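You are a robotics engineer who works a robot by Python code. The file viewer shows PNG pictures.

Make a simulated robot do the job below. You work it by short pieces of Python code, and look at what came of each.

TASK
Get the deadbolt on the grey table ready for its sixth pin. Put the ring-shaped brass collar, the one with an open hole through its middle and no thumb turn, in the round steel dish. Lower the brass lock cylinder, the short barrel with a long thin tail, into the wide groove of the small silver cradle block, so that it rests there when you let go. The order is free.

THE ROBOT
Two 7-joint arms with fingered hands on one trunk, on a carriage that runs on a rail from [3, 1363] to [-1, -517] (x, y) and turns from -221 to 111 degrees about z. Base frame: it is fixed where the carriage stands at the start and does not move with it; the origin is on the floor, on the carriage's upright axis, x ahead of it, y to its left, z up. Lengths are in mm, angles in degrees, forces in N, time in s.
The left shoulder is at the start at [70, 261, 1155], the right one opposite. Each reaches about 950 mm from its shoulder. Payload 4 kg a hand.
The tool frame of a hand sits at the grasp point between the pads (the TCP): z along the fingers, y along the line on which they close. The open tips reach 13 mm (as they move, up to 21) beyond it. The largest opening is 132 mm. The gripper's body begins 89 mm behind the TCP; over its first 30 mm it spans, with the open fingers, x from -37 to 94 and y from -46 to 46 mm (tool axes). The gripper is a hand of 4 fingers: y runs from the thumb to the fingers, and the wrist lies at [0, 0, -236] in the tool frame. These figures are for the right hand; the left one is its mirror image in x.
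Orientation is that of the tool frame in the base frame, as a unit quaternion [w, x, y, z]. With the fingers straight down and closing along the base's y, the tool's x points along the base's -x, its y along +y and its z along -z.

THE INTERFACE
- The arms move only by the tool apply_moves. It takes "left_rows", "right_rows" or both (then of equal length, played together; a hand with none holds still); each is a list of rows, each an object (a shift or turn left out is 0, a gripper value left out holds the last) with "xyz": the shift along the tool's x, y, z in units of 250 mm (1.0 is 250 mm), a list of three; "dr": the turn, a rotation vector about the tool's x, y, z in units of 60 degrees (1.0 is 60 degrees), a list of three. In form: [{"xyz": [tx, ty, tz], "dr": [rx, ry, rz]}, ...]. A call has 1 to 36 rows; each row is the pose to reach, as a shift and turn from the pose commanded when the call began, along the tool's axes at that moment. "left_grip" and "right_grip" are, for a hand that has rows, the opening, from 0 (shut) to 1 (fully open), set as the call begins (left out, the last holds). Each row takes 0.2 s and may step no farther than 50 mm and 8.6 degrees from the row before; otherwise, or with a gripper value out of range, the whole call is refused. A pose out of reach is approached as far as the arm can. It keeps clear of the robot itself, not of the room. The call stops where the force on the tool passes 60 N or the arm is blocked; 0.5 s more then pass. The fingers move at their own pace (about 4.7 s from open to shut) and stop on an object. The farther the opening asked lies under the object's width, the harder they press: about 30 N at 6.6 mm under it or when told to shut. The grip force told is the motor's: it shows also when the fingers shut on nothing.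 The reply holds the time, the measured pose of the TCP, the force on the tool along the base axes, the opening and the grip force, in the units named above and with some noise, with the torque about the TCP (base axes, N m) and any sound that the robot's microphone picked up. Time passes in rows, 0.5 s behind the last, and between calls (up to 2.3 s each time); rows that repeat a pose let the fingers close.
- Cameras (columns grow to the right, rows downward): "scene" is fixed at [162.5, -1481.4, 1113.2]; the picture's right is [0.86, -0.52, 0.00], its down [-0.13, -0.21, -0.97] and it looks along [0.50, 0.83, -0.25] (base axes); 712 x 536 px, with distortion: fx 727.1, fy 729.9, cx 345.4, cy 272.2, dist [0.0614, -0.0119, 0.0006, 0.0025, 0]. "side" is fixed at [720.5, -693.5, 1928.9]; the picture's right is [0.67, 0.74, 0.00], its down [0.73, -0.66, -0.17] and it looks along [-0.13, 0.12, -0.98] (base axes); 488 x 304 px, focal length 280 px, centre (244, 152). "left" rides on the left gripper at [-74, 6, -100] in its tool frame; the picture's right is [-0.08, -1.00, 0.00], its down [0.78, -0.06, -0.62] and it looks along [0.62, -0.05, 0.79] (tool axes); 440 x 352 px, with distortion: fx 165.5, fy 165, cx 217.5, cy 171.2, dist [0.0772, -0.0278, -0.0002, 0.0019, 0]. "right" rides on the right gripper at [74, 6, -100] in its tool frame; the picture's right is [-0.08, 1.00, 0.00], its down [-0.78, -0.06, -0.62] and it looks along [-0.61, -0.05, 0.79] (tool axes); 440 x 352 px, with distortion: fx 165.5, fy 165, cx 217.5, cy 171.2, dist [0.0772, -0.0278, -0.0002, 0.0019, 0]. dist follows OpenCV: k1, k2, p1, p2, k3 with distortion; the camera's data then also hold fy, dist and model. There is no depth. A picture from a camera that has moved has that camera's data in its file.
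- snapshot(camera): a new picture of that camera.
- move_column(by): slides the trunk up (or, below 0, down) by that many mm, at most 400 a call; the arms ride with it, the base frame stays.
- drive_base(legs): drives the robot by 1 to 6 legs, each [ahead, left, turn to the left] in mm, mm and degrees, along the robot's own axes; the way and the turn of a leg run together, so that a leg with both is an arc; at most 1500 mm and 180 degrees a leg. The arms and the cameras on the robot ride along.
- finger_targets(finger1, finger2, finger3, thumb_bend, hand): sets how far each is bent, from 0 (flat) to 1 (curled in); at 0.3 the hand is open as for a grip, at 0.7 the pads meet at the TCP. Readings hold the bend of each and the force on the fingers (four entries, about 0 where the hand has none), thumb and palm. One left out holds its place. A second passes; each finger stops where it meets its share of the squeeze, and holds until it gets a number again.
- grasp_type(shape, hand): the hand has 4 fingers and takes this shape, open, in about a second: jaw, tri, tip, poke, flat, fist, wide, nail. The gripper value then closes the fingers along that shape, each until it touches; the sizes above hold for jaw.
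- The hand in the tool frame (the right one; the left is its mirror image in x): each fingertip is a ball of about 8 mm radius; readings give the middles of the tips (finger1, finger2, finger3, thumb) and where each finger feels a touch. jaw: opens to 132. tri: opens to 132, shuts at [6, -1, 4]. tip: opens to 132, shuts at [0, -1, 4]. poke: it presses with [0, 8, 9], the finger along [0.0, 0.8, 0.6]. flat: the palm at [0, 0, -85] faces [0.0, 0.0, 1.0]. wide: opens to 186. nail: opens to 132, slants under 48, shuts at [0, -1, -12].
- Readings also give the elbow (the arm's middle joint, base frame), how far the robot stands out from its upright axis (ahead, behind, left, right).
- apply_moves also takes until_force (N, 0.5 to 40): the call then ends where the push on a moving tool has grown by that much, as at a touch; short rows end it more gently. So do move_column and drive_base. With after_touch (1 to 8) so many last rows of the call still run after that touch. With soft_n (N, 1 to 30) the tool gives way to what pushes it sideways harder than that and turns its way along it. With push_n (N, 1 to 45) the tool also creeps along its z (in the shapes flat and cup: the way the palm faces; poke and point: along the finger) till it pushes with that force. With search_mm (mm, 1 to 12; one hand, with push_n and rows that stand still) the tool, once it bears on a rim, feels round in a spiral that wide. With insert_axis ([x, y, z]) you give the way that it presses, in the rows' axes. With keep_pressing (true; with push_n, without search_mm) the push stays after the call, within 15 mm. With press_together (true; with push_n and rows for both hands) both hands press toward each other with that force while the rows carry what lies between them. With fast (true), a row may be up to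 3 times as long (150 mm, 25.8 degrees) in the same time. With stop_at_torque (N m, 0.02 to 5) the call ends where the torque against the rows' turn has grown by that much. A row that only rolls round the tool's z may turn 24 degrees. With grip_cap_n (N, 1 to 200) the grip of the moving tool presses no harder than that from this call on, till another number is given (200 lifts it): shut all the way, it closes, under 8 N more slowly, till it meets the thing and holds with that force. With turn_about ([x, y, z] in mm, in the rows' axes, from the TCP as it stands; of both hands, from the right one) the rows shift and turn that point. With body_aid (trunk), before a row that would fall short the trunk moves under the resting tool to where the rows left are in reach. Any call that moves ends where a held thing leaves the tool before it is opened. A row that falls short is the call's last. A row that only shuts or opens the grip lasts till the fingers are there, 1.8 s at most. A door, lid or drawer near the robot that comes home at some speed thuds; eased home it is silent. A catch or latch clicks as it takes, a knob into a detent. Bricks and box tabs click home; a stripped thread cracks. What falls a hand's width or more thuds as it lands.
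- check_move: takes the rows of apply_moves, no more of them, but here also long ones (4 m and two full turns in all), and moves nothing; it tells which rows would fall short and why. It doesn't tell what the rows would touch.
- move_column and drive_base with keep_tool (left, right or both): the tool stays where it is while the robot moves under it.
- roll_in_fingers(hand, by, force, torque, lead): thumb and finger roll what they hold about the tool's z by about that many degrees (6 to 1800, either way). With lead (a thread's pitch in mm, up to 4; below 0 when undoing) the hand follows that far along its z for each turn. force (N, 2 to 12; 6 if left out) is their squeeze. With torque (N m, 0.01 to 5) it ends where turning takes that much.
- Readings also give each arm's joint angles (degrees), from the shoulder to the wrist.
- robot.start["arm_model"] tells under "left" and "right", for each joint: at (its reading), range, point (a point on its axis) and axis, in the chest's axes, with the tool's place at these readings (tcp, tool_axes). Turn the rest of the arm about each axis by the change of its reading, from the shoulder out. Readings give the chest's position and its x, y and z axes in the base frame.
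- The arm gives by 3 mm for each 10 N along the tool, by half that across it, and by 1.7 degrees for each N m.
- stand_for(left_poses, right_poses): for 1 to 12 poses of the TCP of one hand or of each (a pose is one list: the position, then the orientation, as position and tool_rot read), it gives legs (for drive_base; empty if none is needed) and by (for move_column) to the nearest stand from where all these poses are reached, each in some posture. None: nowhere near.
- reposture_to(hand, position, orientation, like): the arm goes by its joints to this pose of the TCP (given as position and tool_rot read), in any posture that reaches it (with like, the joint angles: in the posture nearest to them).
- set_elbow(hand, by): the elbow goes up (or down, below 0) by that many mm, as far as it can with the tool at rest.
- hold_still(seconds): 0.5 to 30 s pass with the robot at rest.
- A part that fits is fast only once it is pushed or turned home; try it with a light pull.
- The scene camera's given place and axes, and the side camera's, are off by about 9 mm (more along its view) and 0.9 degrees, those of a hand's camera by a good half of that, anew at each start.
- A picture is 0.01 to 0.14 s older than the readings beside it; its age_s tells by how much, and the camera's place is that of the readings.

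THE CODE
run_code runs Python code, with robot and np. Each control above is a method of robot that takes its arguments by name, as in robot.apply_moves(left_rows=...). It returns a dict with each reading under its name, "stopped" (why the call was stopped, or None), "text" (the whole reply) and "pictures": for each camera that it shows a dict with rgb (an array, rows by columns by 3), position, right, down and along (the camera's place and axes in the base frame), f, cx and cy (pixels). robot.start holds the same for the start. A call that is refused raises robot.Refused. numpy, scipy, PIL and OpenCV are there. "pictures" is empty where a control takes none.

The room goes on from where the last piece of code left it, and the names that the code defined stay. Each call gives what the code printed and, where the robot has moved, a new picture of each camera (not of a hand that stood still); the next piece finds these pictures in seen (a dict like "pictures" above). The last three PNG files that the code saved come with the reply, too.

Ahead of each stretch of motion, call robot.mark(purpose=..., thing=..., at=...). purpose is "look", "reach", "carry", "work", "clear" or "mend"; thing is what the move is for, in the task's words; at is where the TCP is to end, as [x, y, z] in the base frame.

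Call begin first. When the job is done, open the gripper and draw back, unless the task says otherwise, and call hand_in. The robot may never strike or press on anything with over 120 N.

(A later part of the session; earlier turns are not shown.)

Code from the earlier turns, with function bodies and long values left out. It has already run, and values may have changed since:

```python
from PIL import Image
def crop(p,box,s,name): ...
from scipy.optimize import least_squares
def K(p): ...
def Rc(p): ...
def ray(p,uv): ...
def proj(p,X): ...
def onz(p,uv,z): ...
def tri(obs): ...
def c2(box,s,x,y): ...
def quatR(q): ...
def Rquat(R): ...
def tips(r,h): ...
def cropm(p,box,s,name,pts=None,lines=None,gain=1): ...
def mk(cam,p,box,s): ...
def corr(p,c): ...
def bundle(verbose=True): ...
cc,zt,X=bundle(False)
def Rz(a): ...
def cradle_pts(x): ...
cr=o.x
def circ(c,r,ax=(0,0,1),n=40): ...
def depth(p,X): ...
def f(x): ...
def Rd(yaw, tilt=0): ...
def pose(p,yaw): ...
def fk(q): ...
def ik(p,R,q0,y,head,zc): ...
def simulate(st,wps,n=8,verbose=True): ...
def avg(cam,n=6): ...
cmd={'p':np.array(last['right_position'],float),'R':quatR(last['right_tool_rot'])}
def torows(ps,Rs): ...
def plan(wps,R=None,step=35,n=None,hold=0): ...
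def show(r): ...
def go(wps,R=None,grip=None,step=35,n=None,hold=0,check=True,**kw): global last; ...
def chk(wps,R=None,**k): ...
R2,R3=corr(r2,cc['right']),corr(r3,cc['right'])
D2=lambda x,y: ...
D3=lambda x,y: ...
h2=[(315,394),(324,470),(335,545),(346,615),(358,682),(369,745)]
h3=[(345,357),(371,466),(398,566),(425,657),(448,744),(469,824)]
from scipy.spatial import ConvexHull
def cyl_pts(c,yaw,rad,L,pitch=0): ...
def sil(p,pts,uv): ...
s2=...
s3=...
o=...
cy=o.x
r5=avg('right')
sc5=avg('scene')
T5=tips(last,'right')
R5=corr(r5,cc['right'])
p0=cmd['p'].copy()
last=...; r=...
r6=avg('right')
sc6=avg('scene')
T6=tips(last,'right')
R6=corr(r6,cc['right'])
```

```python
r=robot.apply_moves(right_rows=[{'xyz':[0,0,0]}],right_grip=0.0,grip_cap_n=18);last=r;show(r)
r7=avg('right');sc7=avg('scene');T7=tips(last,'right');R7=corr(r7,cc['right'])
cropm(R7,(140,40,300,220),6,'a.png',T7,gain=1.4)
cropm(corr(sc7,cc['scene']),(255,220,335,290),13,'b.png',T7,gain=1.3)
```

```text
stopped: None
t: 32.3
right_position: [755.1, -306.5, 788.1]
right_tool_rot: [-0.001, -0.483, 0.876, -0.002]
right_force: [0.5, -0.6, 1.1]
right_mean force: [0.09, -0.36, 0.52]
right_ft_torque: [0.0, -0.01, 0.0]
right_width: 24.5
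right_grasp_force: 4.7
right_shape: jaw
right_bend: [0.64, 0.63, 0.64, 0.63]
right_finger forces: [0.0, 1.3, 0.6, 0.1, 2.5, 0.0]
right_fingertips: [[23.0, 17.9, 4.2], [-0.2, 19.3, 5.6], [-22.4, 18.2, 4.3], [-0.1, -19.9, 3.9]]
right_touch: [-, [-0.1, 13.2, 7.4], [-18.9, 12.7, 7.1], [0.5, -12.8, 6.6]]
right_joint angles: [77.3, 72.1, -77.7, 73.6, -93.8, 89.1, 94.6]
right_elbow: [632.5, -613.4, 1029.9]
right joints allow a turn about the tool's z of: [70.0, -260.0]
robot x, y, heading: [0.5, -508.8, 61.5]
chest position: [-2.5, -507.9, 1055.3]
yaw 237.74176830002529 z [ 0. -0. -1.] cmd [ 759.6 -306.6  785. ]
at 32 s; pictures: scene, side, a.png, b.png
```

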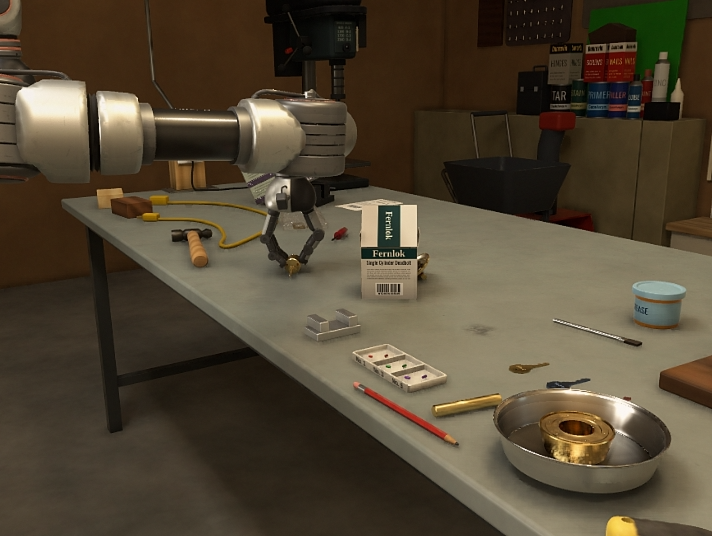

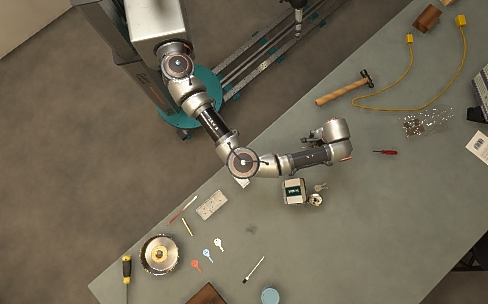

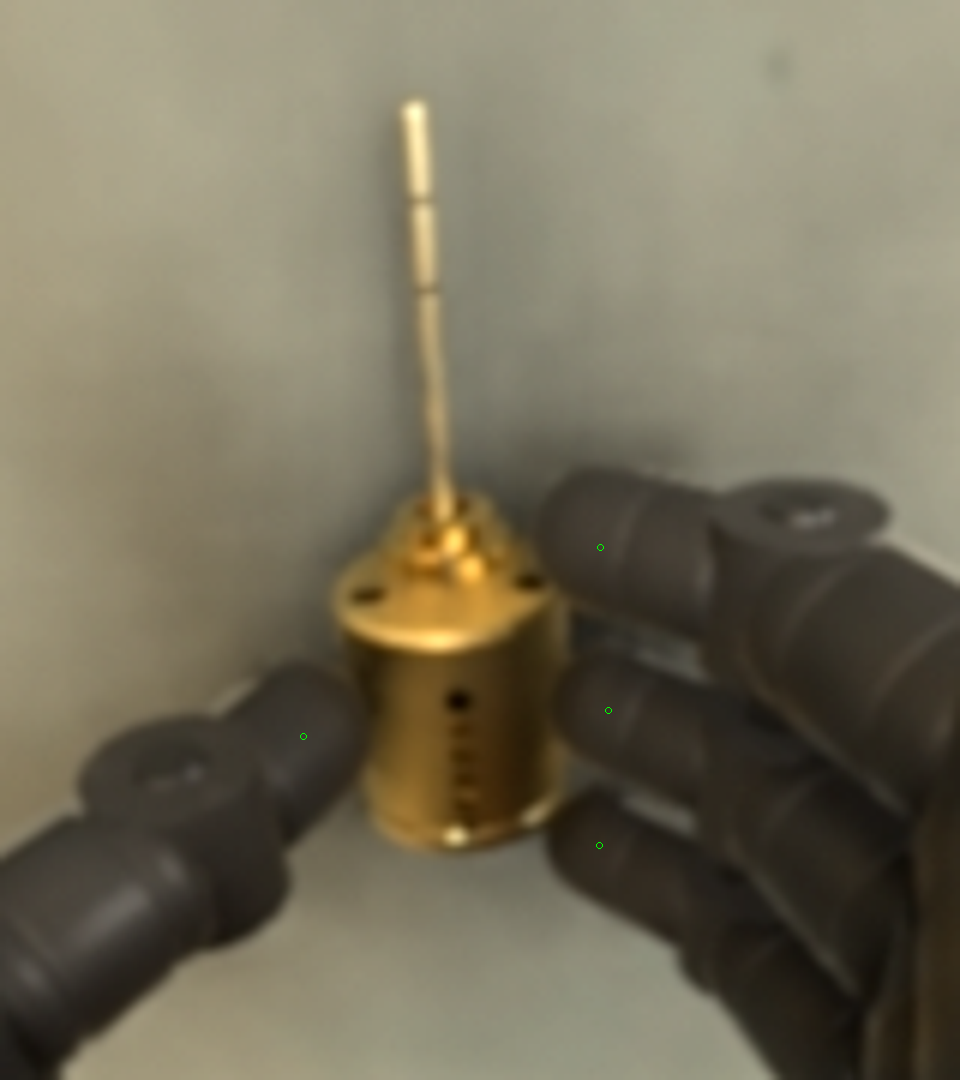

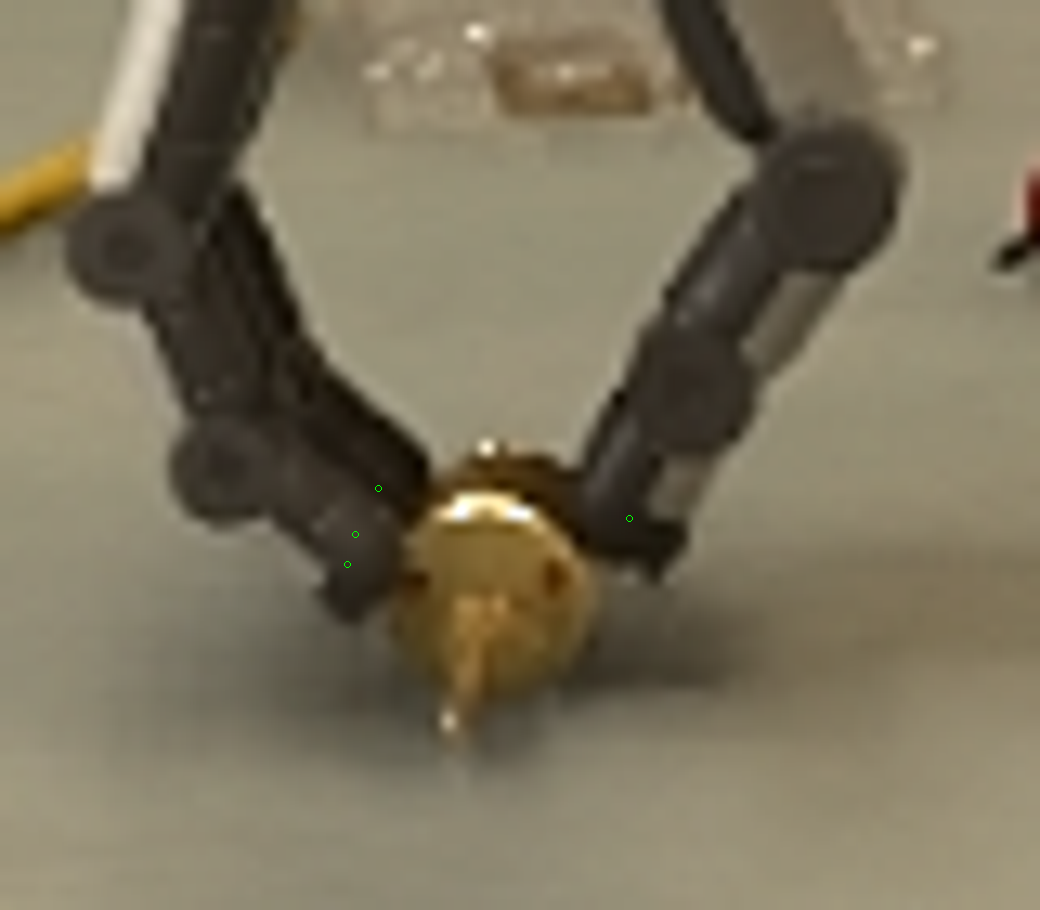

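```python
robot.mark(purpose='mend',thing='brass lock cylinder',at=[755,-306.5,784])
r=robot.apply_moves(right_rows=[{'xyz':[0,0,0]},{'xyz':[0,0,2/250]},{'xyz':[0,0,4/250]}],right_grip=0.27);last=r;cmd['p']=cmd['p']+[0,0,-4];show(r)
if not r['stopped']:
    r=robot.apply_moves(right_rows=[{'xyz':[0,0,0]}],right_grip=0.0,grip_cap_n=16);last=r;show(r)
r7=avg('right');sc7=avg('scene');T7=tips(last,'right');R7=corr(r7,cc['right'])
cropm(R7,(140,40,300,220),6,'a.png',T7,gain=1.4)
cropm(corr(sc7,cc['scene']),(255,220,335,290),13,'b.png',T7,gain=1.3)
```

```text
stopped: None
t: 34.0
right_position: [756.1, -306.0, 783.5]
right_tool_rot: [-0.001, -0.482, 0.876, -0.002]
right_force: [-0.1, -0.6, 0.3]
right_ft_torque: [0.03, -0.02, -0.01]
right_width: 35.7
right_grasp_force: 0.1
right_shape: jaw
right_bend: [0.59, 0.59, 0.6, 0.59]
right_finger forces: [0.0, 0.0, 0.0, 0.0, 0.0, 0.1]
right_fingertips: [[22.8, 25.3, 5.0], [-0.1, 25.7, 4.1], [-22.5, 25.2, 5.2], [0.1, -27.0, 4.0]]
right_joint angles: [76.9, 72.0, -77.8, 73.5, -93.8, 88.6, 94.6]
right_elbow: [632.6, -615.6, 1030.6]
right joints allow a turn about the tool's z of: [70.0, -260.0]
robot x, y, heading: [0.5, -508.8, 61.5]
chest position: [-2.4, -507.9, 1055.3]
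yaw 237.6414039495698 z [ 0. -0. -1.] cmd [ 759.6 -306.6  781. ]
stopped: None
t: 35.9
right_position: [756.4, -305.9, 784.3]
right_tool_rot: [-0.001, -0.482, 0.876, -0.002]
right_force: [0.6, 0.4, 0.9]
right_mean force: [0.11, 0.08, 0.49]
right_ft_torque: [-0.01, 0.01, 0.01]
right_width: 22.7
right_grasp_force: 11.4
right_shape: jaw
right_bend: [0.69, 0.62, 0.63, 0.63]
right_finger forces: [2.0, 2.2, 2.0, 0.1, 6.6, 0.0]
right_fingertips: [[23.5, 9.5, 5.7], [-0.3, 20.7, 4.5], [-23.1, 19.9, 4.5], [0.1, -21.1, 3.2]]
right_touch: [[21.2, 5.4, 8.8], [0.4, 14.7, 6.4], [-18.5, 15.8, 6.8], [0.2, -13.7, 5.1]]
right_joint angles: [76.9, 72.0, -77.8, 73.5, -93.8, 88.6, 94.6]
right_elbow: [632.6, -615.6, 1030.6]
right joints allow a turn about the tool's z of: [70.0, -260.0]
robot x, y, heading: [0.5, -508.8, 61.5]
chest position: [-2.6, -507.9, 1055.3]
yaw 237.6414039495698 z [ 0. -0. -1.] cmd [ 759.6 -306.6  781. ]
at 36 s; pictures: scene, right, side, a.png, b.png
```

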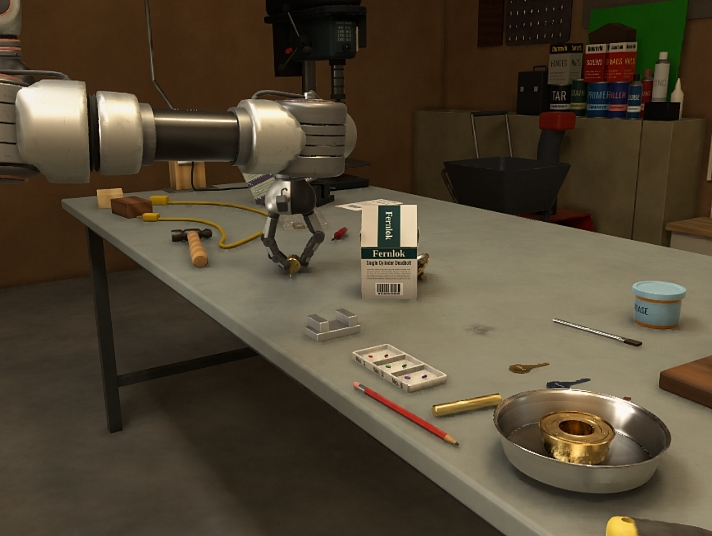

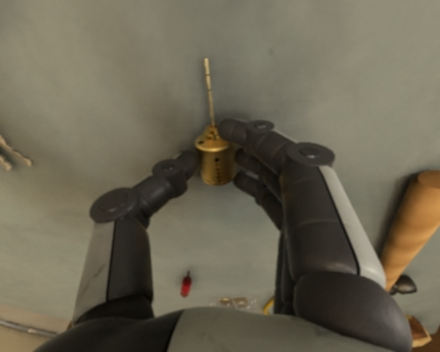

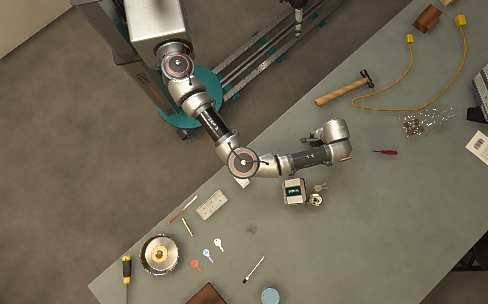

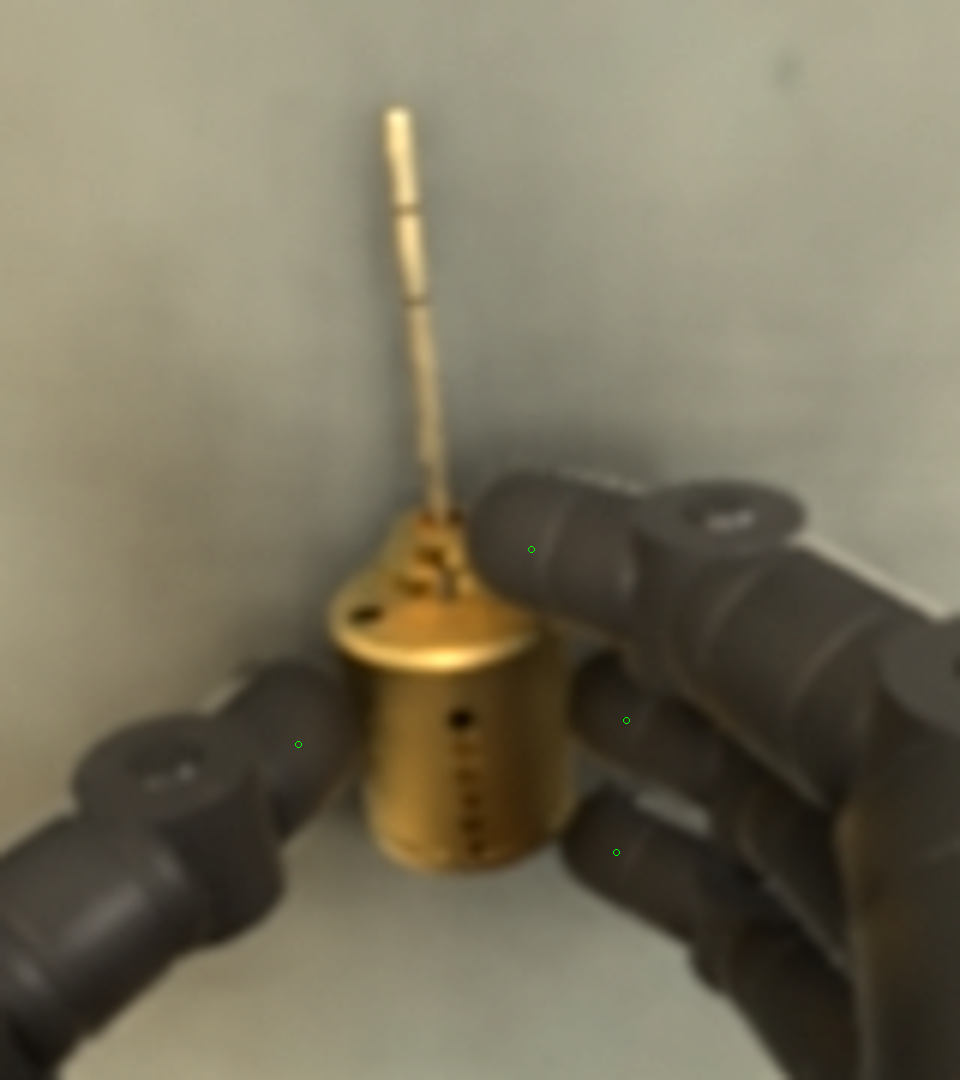

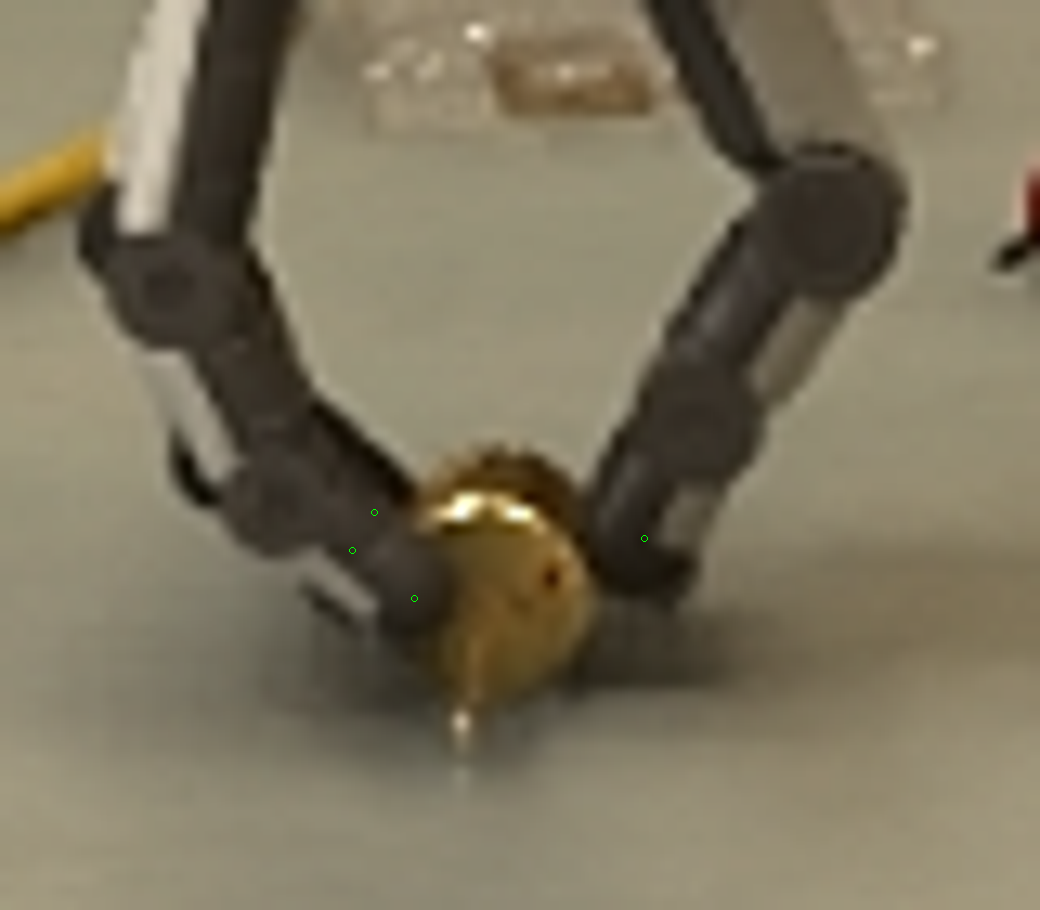

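```python
def intool(r,Xw): return (np.array(Xw)-np.array(r['right_position']))@quatR(r['right_tool_rot'])
E=lambda x,y:c2((140,40),6,x,y)
tt=intool(last,onz(R7,E(397,110),773));hh=intool(last,onz(R7,E(461,718),791));tb=intool(last,onz(R7,E(438,510),773));print(tt,tb,hh)
dy=np.degrees(np.arctan2(tt[1]-tb[1],tt[0]-tb[0]));print('cyl yaw in tool',dy)
robot.mark(purpose='carry',thing='brass lock cylinder',at=[648,-637,797])
r=go([cmd['p']+[0,0,12]],n=3)
ok=(not r['stopped']) and r['right_finger forces'][4]>4 and r['right_fingertips'][1][1]-r['right_fingertips'][3][1]>40
print(ok)
if ok:
    W=[[745,-325,825],[665,-470,840],[648,-600,838],[648,-637,826]]
    r=go(W,Rd(270.3+dy),step=38)
r8=avg('right');sc8=avg('scene');T8=tips(last,'right');R8=corr(r8,cc['right'])
cropm(R8,(120,20,320,220),5,'a.png',np.vstack([T8,cradle_pts(cr)]),gain=1.2)
cropm(corr(sc8,cc['scene']),(285,255,385,350),10,'b.png',T8,gain=1.3)
```

```text
[63.98 -1.28 11.54] [26.45 -0.99 11.4 ] [ 9.49  0.44 -6.67]
cyl yaw in tool -0.44192136472492516
stopped: None
t: 37.0
right_position: [757.6, -306.8, 793.9]
right_tool_rot: [-0.001, -0.482, 0.876, -0.002]
right_force: [-0.1, -0.3, -1.9]
right_ft_torque: [0.0, -0.03, -0.04]
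right_width: 19.8
right_grasp_force: 16.6
right_shape: jaw
right_bend: [0.7, 0.62, 0.63, 0.63]
right_finger forces: [1.9, 4.1, 3.7, 0.0, 9.1, 0.1]
right_fingertips: [[23.4, 8.1, 4.7], [-0.3, 20.7, 4.5], [-22.7, 19.0, 5.0], [-0.1, -18.9, 2.8]]
right_touch: [[17.9, 7.2, 11.6], [-0.5, 15.2, 7.2], [-18.0, 15.3, 6.1], [-0.3, -12.5, 4.9]]
right_joint angles: [77.8, 72.1, -77.3, 73.5, -93.9, 90.0, 94.5]
right_elbow: [632.5, -615.9, 1033.8]
right joints allow a turn about the tool's z of: [70.0, -260.0]
robot x, y, heading: [0.5, -508.8, 61.5]
chest position: [-2.2, -507.8, 1055.3]
yaw 237.6414039495698 z [ 0. -0. -1.] cmd [ 759.6 -306.6  793. ]
False
at 37 s; pictures: scene, right, side, a.png, b.png
```

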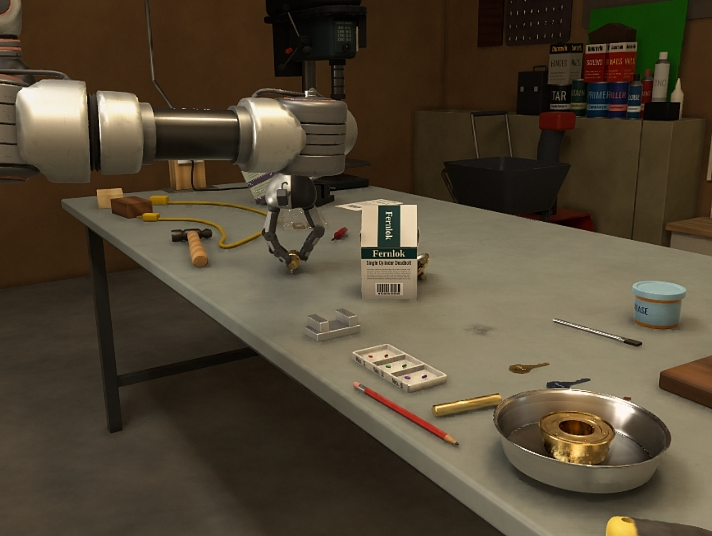

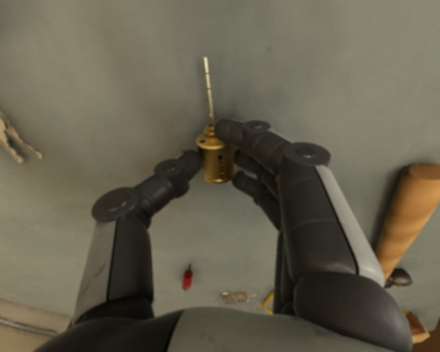

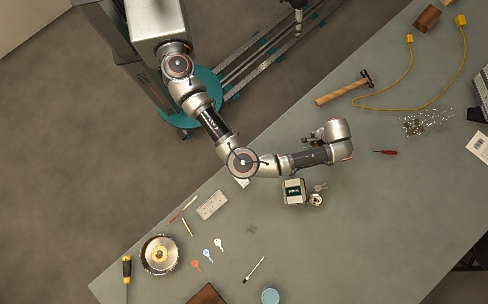

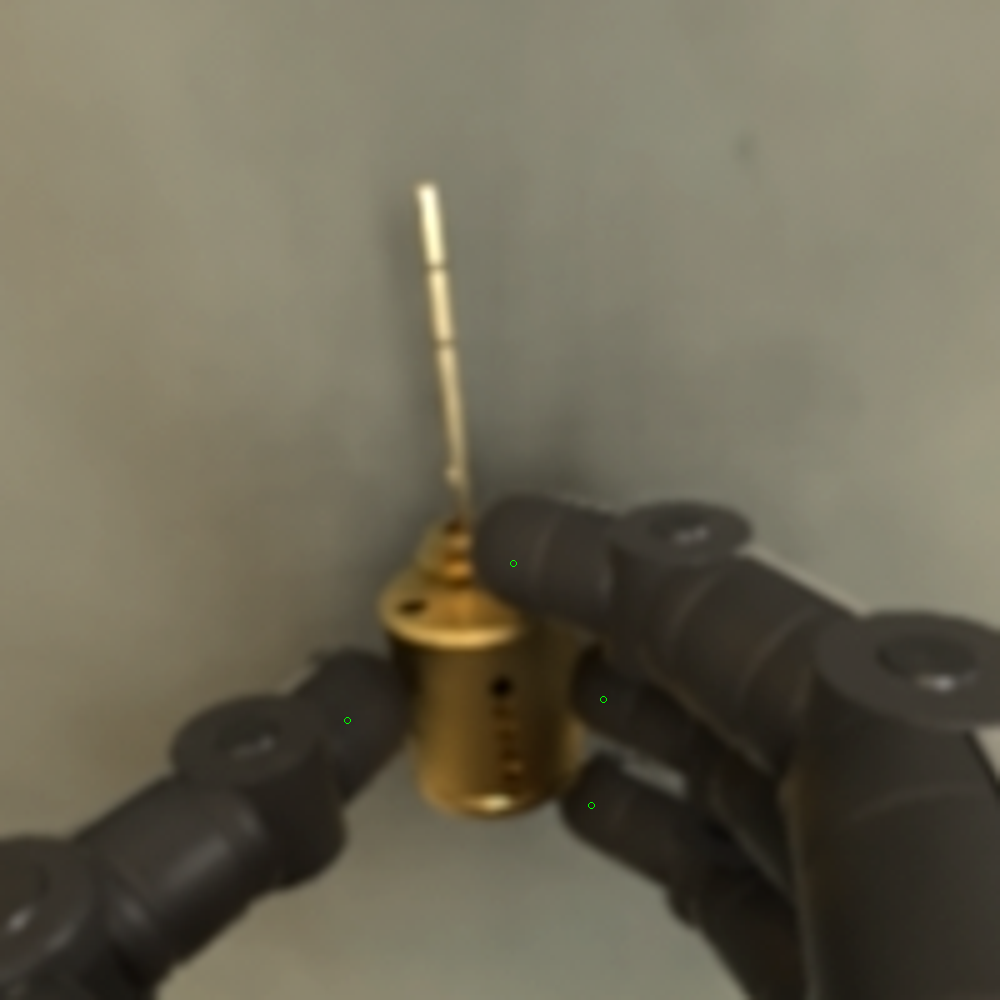

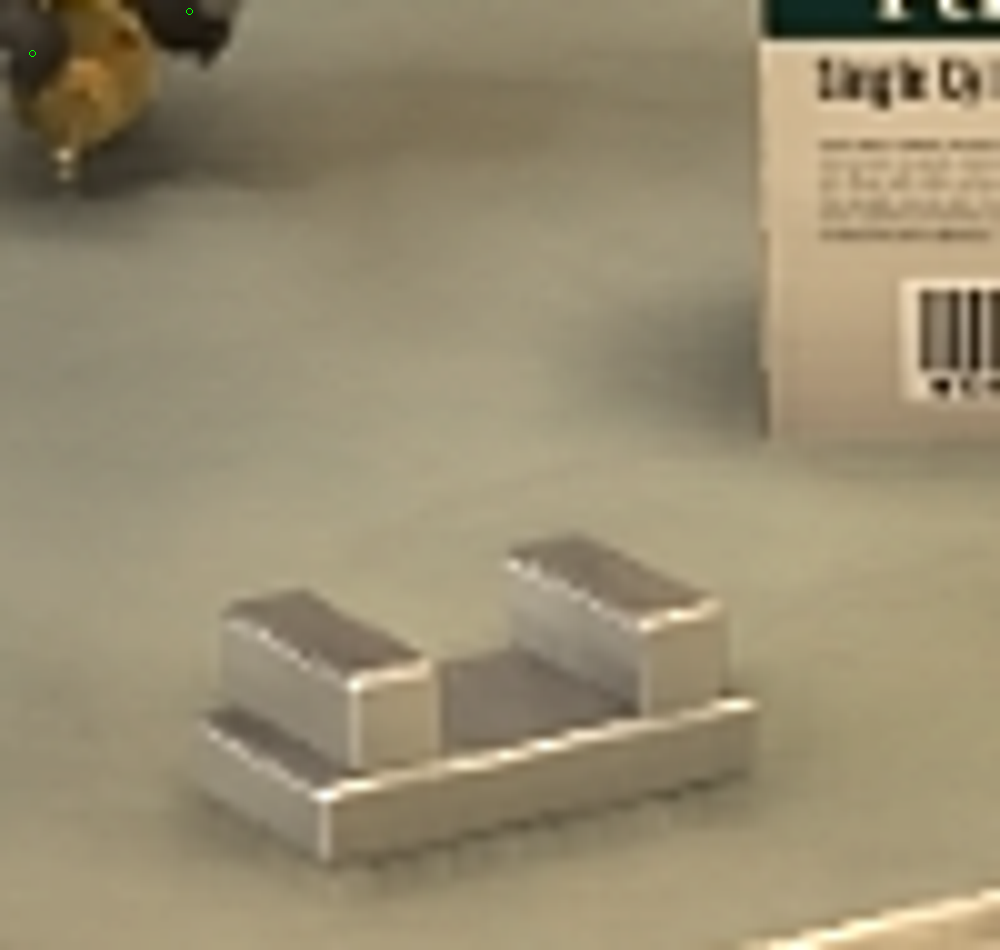

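```python
r=robot.hold_still(seconds=1.0);last=r;show(r)
r9=avg('right');sc9=avg('scene');T9=tips(last,'right');R9=corr(r9,cc['right'])
def strip(ps,box,s,name,gain=1.3):
    ims=[np.array(Image.fromarray(np.clip(p['rgb']*gain,0,255).astype(np.uint8)).crop(box).resize(((box[2]-box[0])*s,(box[3]-box[1])*s),Image.BICUBIC)) for p in ps]
    Image.fromarray(np.hstack(ims)).save(name)
strip([r7,r8,r9],(180,50,250,195),6,'a.png')
strip([sc7,sc8,sc9],(275,238,315,283),11,'b.png')
```

```text
stopped: None
t: 38.0
right_position: [757.5, -306.7, 793.9]
right_tool_rot: [-0.001, -0.482, 0.876, -0.002]
right_force: [-0.5, 0.7, -1.2]
right_mean force: [-0.08, 0.02, -1.28]
right_ft_torque: [-0.02, 0.03, -0.03]
right_width: 18.6
right_grasp_force: 16.0
right_shape: jaw
right_bend: [0.7, 0.62, 0.64, 0.64]
right_finger forces: [3.2, 5.3, 5.1, 0.0, 12.0, 0.0]
right_fingertips: [[23.4, 8.1, 4.7], [-0.3, 20.7, 4.5], [-22.7, 19.0, 5.0], [-0.1, -18.9, 2.8]]
right_touch: [[17.2, 6.5, 13.3], [-0.2, 14.9, 6.5], [-17.9, 14.4, 6.5], [-1.0, -11.6, 5.3]]
right_joint angles: [77.8, 72.1, -77.3, 73.5, -93.9, 90.0, 94.5]
right_elbow: [632.5, -615.9, 1033.8]
robot x, y, heading: [0.5, -508.8, 61.5]
chest position: [-2.3, -507.9, 1055.3]
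yaw 237.6414039495698 z [ 0. -0. -1.] cmd [ 759.6 -306.6  793. ]
at 38 s; pictures: scene, side, a.png, b.png
```

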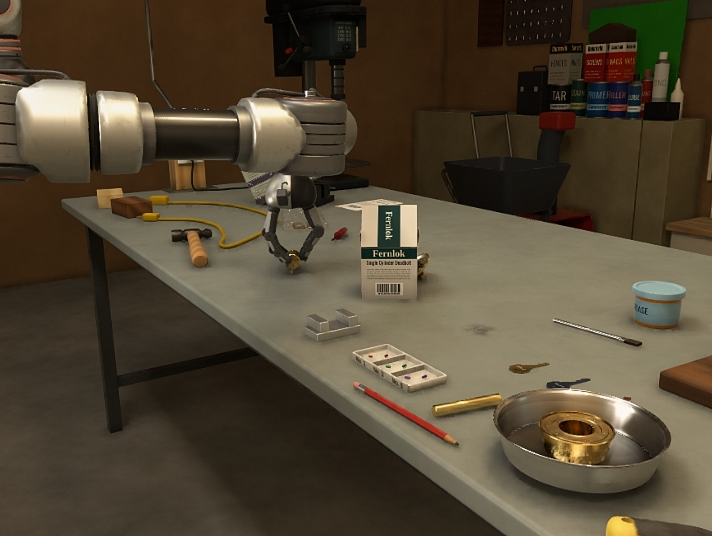

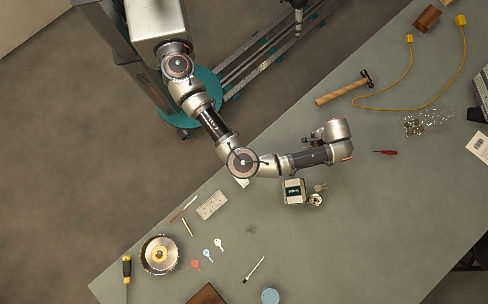

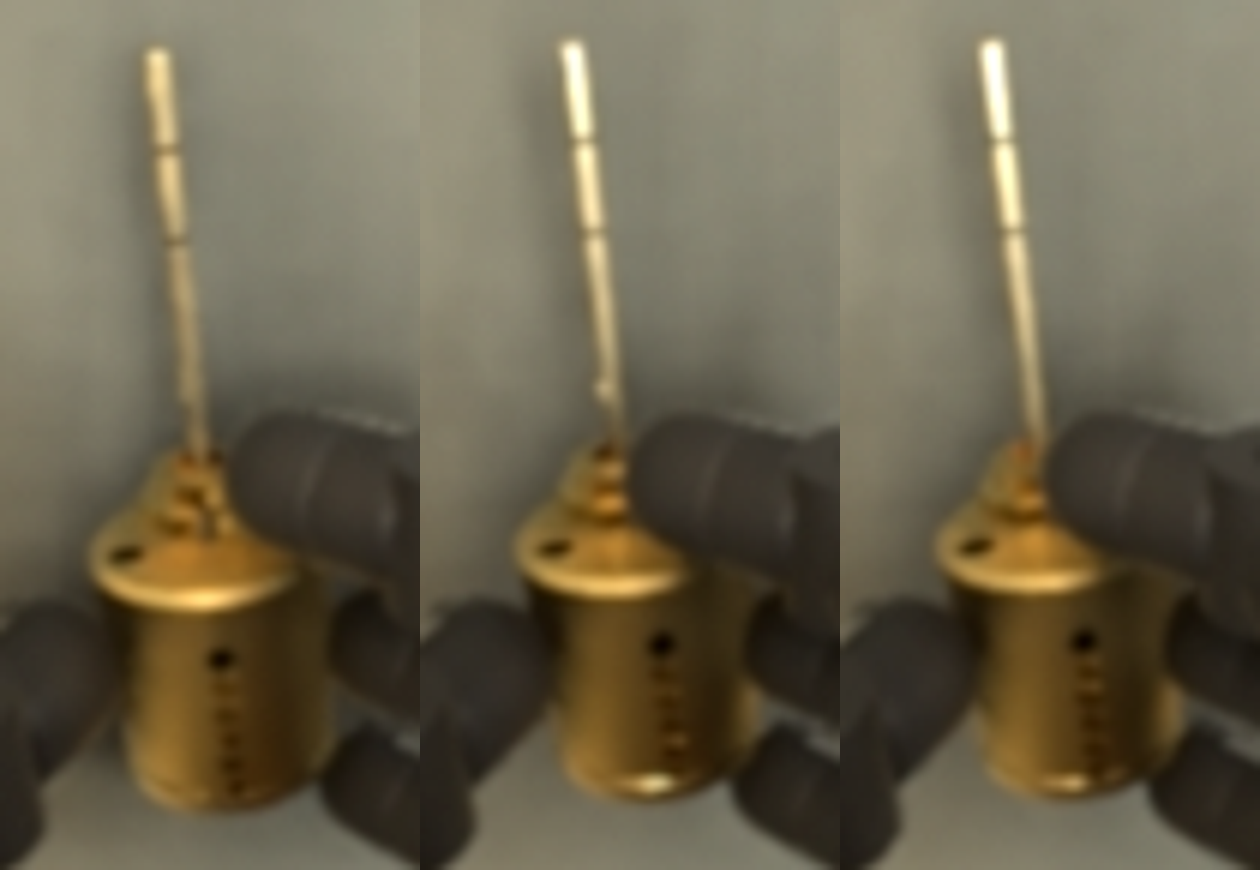

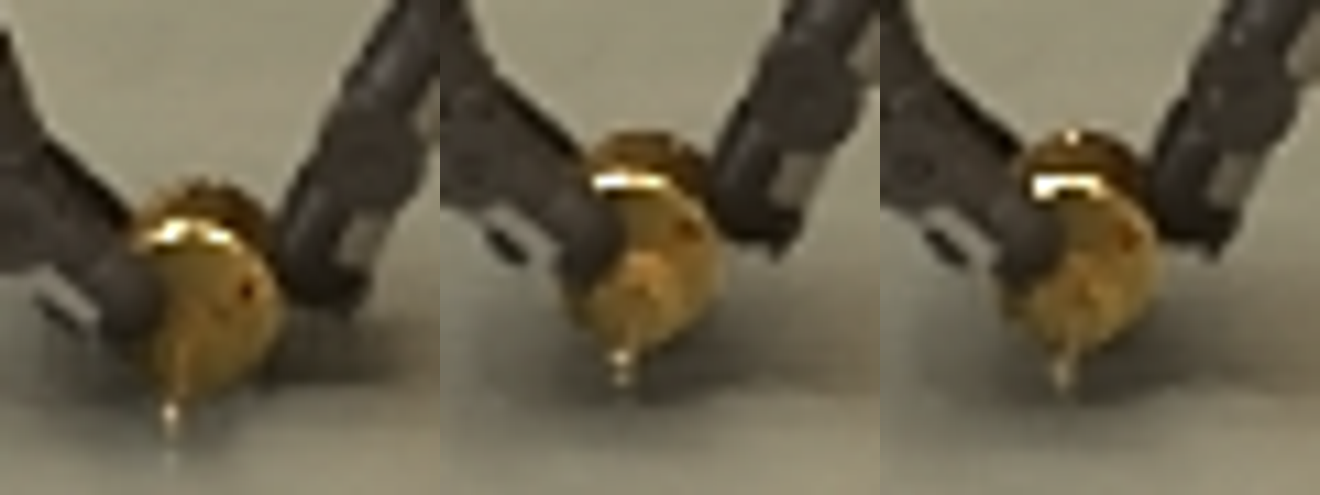

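```python
W=[[735,-345,808],[668,-470,815],[649,-585,821],[648.5,-637,820]]
r=go(W,Rd(269),step=40)
r10=avg('right');sc10=avg('scene');T10=tips(last,'right');R10=corr(r10,cc['right'])
cropm(R10,(120,20,320,220),5,'a.png',np.vstack([T10,cradle_pts(cr)]),gain=1.2)
cropm(corr(sc10,cc['scene']),(285,255,385,350),10,'b.png',T10,gain=1.3)
strip([r8,r9,r10],(180,50,250,195),6,'c.png')
```

```text
stopped: None
t: 40.9
right_position: [647.1, -637.9, 822.5]
right_tool_rot: [0.003, -0.704, 0.711, 0.002]
right_force: [-0.7, -0.1, -1.2]
right_ft_torque: [-0.05, 0.03, 0.01]
right_width: 18.9
right_grasp_force: 16.0
right_shape: jaw
right_bend: [0.7, 0.63, 0.64, 0.64]
right_finger forces: [3.2, 6.1, 4.9, 0.0, 12.6, 0.0]
right_fingertips: [[23.4, 8.1, 4.7], [-0.6, 19.4, 4.5], [-22.9, 18.6, 4.6], [-0.1, -18.9, 2.8]]
right_touch: [[17.6, 7.1, 11.8], [0.2, 15.4, 5.8], [-17.7, 15.0, 5.5], [-0.1, -12.4, 6.0]]
right_joint angles: [82.1, 127.4, -87.0, 112.1, -86.6, 84.9, 46.6]
right_elbow: [442.5, -900.9, 1085.0]
right joints allow a turn about the tool's z of: [120.0, -210.0]
robot x, y, heading: [0.5, -508.8, 61.5]
chest position: [-2.3, -507.9, 1055.1]
yaw 269.4333999349362 z [ 0.    0.01 -1.  ] cmd [ 648.5 -637.   820. ]
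at 41 s; pictures: scene, right, side, a.png, b.png, c.png
```

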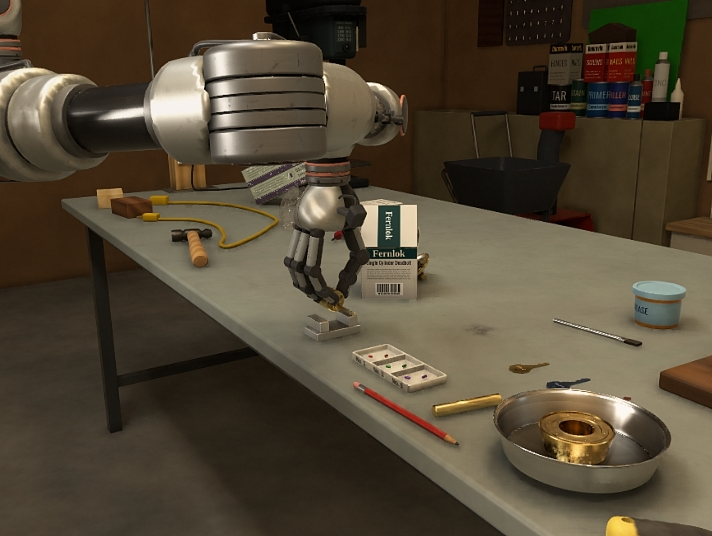

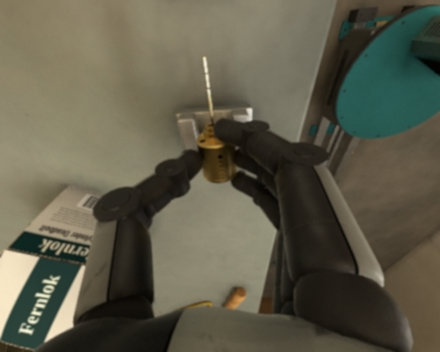

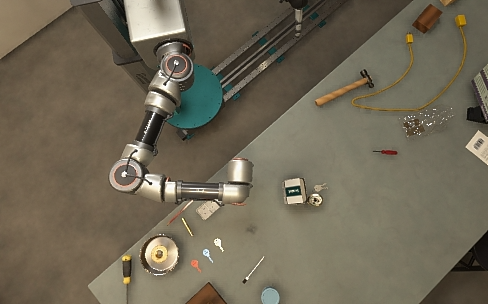

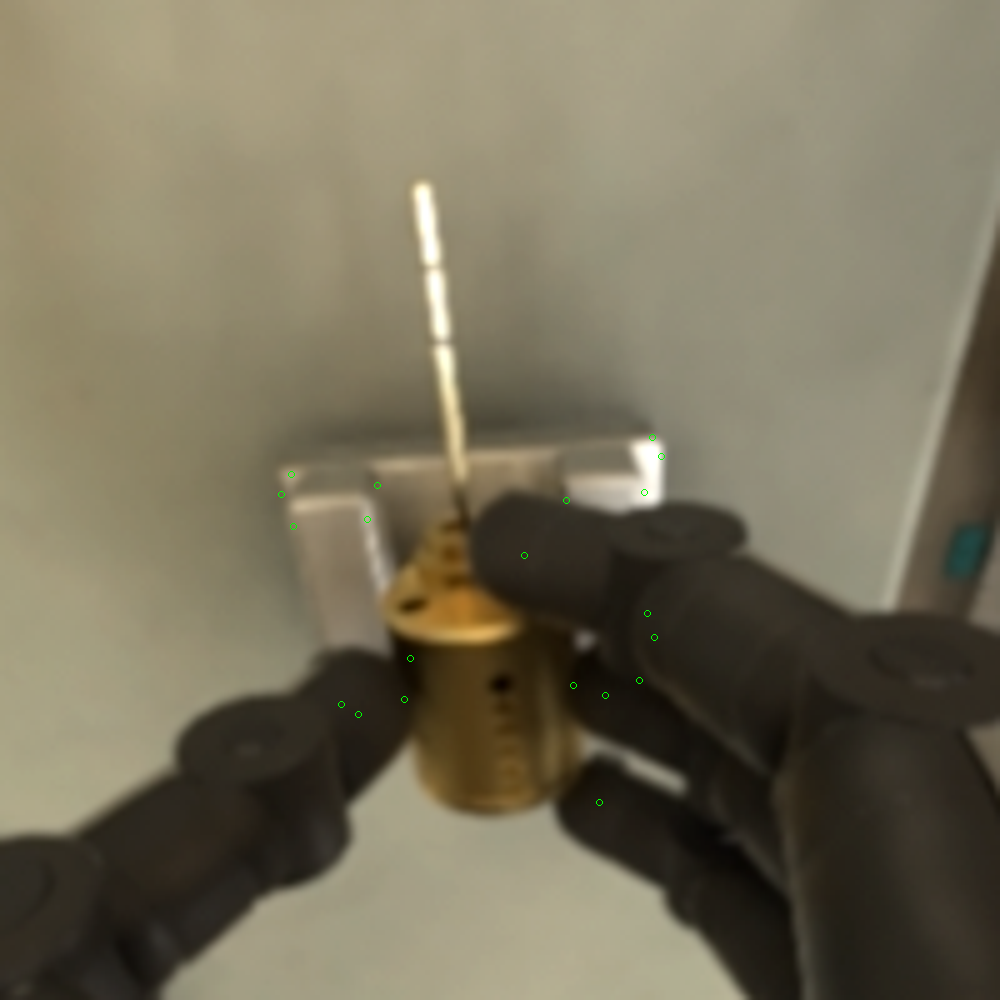

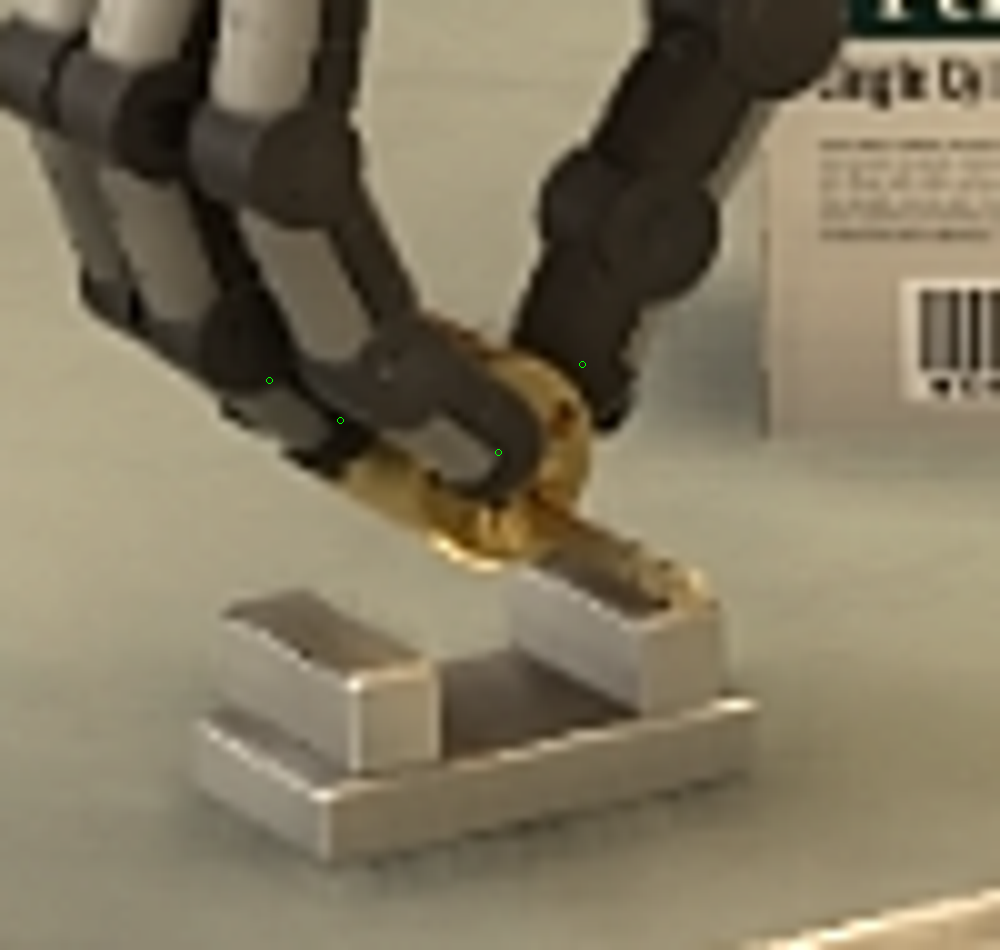

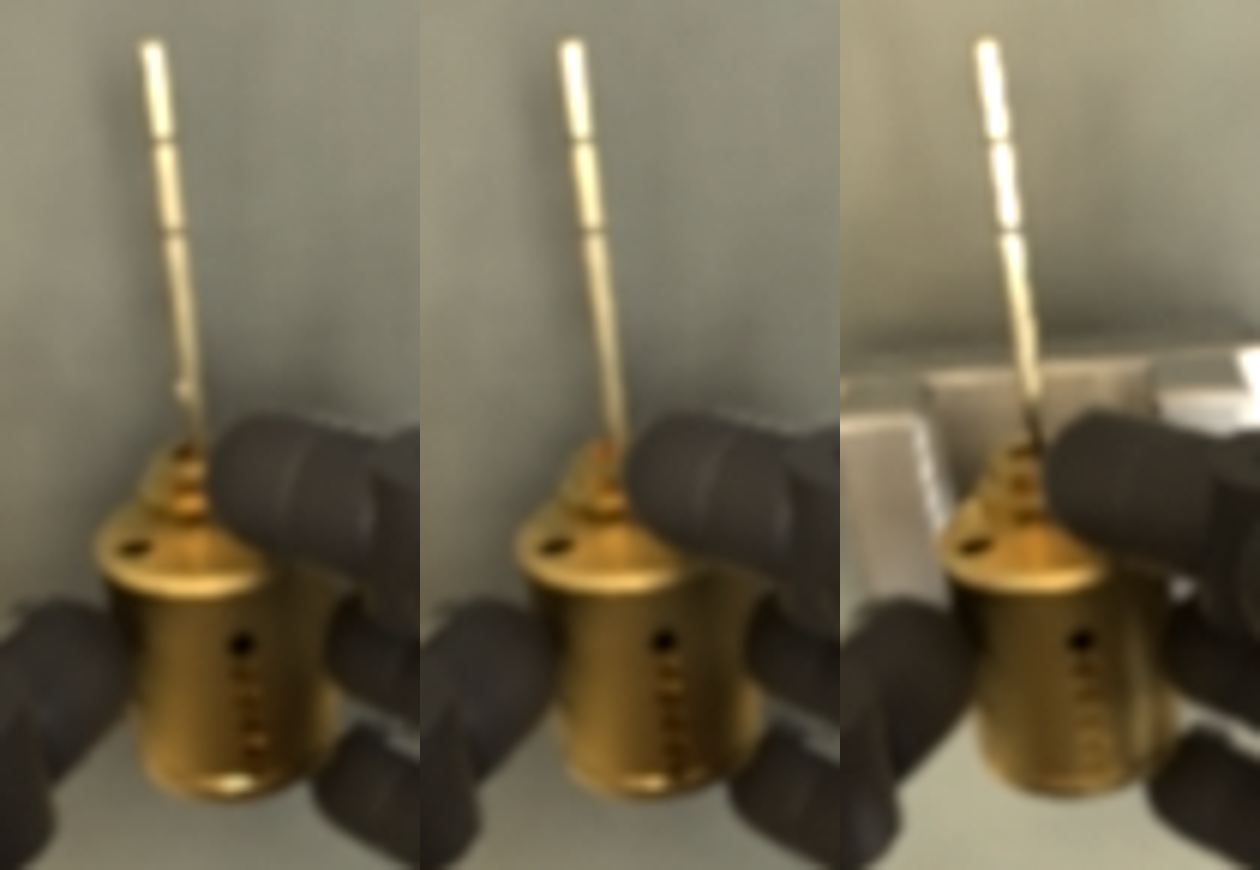

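```python
G=lambda x,y:c2((120,20),5,x,y)
idx=[13,12,9,8,5,4,15]
uvh=np.array([G(*a) for a in [(291,506),(364,497),(565,478),(640,474),(280,470),(662,438),(374,462)]])
o=least_squares(lambda x:(proj(R10,cradle_pts(np.r_[x[:3],cr[3:]])[idx]+[0,0,x[3]])-uvh).ravel(),np.r_[cr[:3],0]);print('cradle',o.x,o.fun);cr2=o.x
for z in (811,812.5):
    s=[G(*a) for a in [(384,605),(416,765),(583,750),(450,806),(495,815),(545,803)]]
    tl=np.array([G(422,186),G(434,266),G(443,342),G(459,470)])
    def f(x):
        c=np.array([x[0],x[1],z]);a=np.array([np.cos(np.radians(x[2])),np.sin(np.radians(x[2])),0])
        e=list(sil(R10,cyl_pts(c,x[2],14.3,31.5),s))
        n=np.array([-a[1],a[0],0]);e+=[(onz(R10,u,z-3.5)-c)@n-x[3] for u in tl]
        e.append(proj(R10,c-a*15.7+[0,0,14])[0][1]-G(460,640)[1]);return e
    o=least_squares(f,[647,-638,90,0],diff_step=1e-5);print('cyl',z,o.x,o.fun)
H=lambda x,y:c2((285,255),10,x,y)
print('back face',tri([(corr(sc10,cc['scene']),H(497,462)),(R10,G(478,598))]),'tip',tri([(corr(sc10,cc['scene']),H(700,580)),(R10,G(422,184))]))
```

```text
cradle [ 648.2  -640.03   -0.     -1.96] [-0.09 -0.7   0.22 -0.07 -0.03  0.3   0.48 -0.35 -0.28  0.39 -0.49  0.04
  0.14  0.45]
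cyl 811 [ 645.73 -636.52   91.15   -0.72] [ 0.14  0.26  0.24  0.18  0.53  0.53 -0.08  0.12  0.02 -0.06  0.82]
cyl 812.5 [ 645.52 -637.7    90.84   -1.11] [ 0.01  0.08 -0.02  0.02  0.34  0.28 -0.15  0.08  0.03  0.04  0.44]
back face (array([ 645.2, -651.7,  812.4]), [1.2, 1.2]) tip (array([ 646.8, -701.6,  809. ]), [1.0, 1.0])
at 41 s; pictures: none, as the robot has not moved
```

```python
robot.mark(purpose='carry',thing='brass lock cylinder',at=[649.7,-639.7,799])
p0=cmd['p'].copy()
r=go([p0+[2.6,-1.8,-8],p0+[2.6,-1.8,-15]],Rd(268.3),n=4,until_force=3)
r11=avg('right');sc11=avg('scene');T11=tips(last,'right');R11=corr(r11,cc['right'])
cropm(R11,(120,20,320,220),5,'a.png',cradle_pts(np.r_[cr2[:3],cr[3:]])[idx]+[0,0,cr2[3]],gain=1.2)
cropm(corr(sc11,cc['scene']),(285,255,385,350),10,'b.png',T11,gain=1.3)
```

```text
stopped: None
t: 42.0
right_position: [650.5, -638.6, 807.6]
right_tool_rot: [0.002, -0.7, 0.715, 0.0]
right_force: [-0.6, 1.0, -1.8]
right_ft_torque: [0.0, 0.01, -0.02]
right_width: 19.0
right_grasp_force: 15.5
right_shape: jaw
right_bend: [0.7, 0.63, 0.64, 0.64]
right_finger forces: [3.3, 5.7, 5.1, 0.0, 12.3, 0.1]
right_fingertips: [[23.4, 8.1, 4.7], [-0.6, 19.4, 4.5], [-22.9, 18.6, 4.6], [-0.1, -18.9, 2.8]]
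right_touch: [[18.1, 7.6, 12.1], [0.4, 15.1, 6.1], [-18.4, 15.6, 4.8], [-0.6, -12.4, 6.3]]
right_joint angles: [81.9, 127.0, -89.5, 111.5, -87.5, 82.5, 46.9]
right_elbow: [444.0, -896.8, 1081.5]
right joints allow a turn about the tool's z of: [120.0, -210.0]
robot x, y, heading: [0.5, -508.8, 61.5]
chest position: [-2.3, -507.9, 1055.0]
yaw 268.78552284167245 z [ 0.  0. -1.] cmd [ 651.1 -638.8  805. ]
at 42 s; pictures: scene, right, side, a.png, b.png
```

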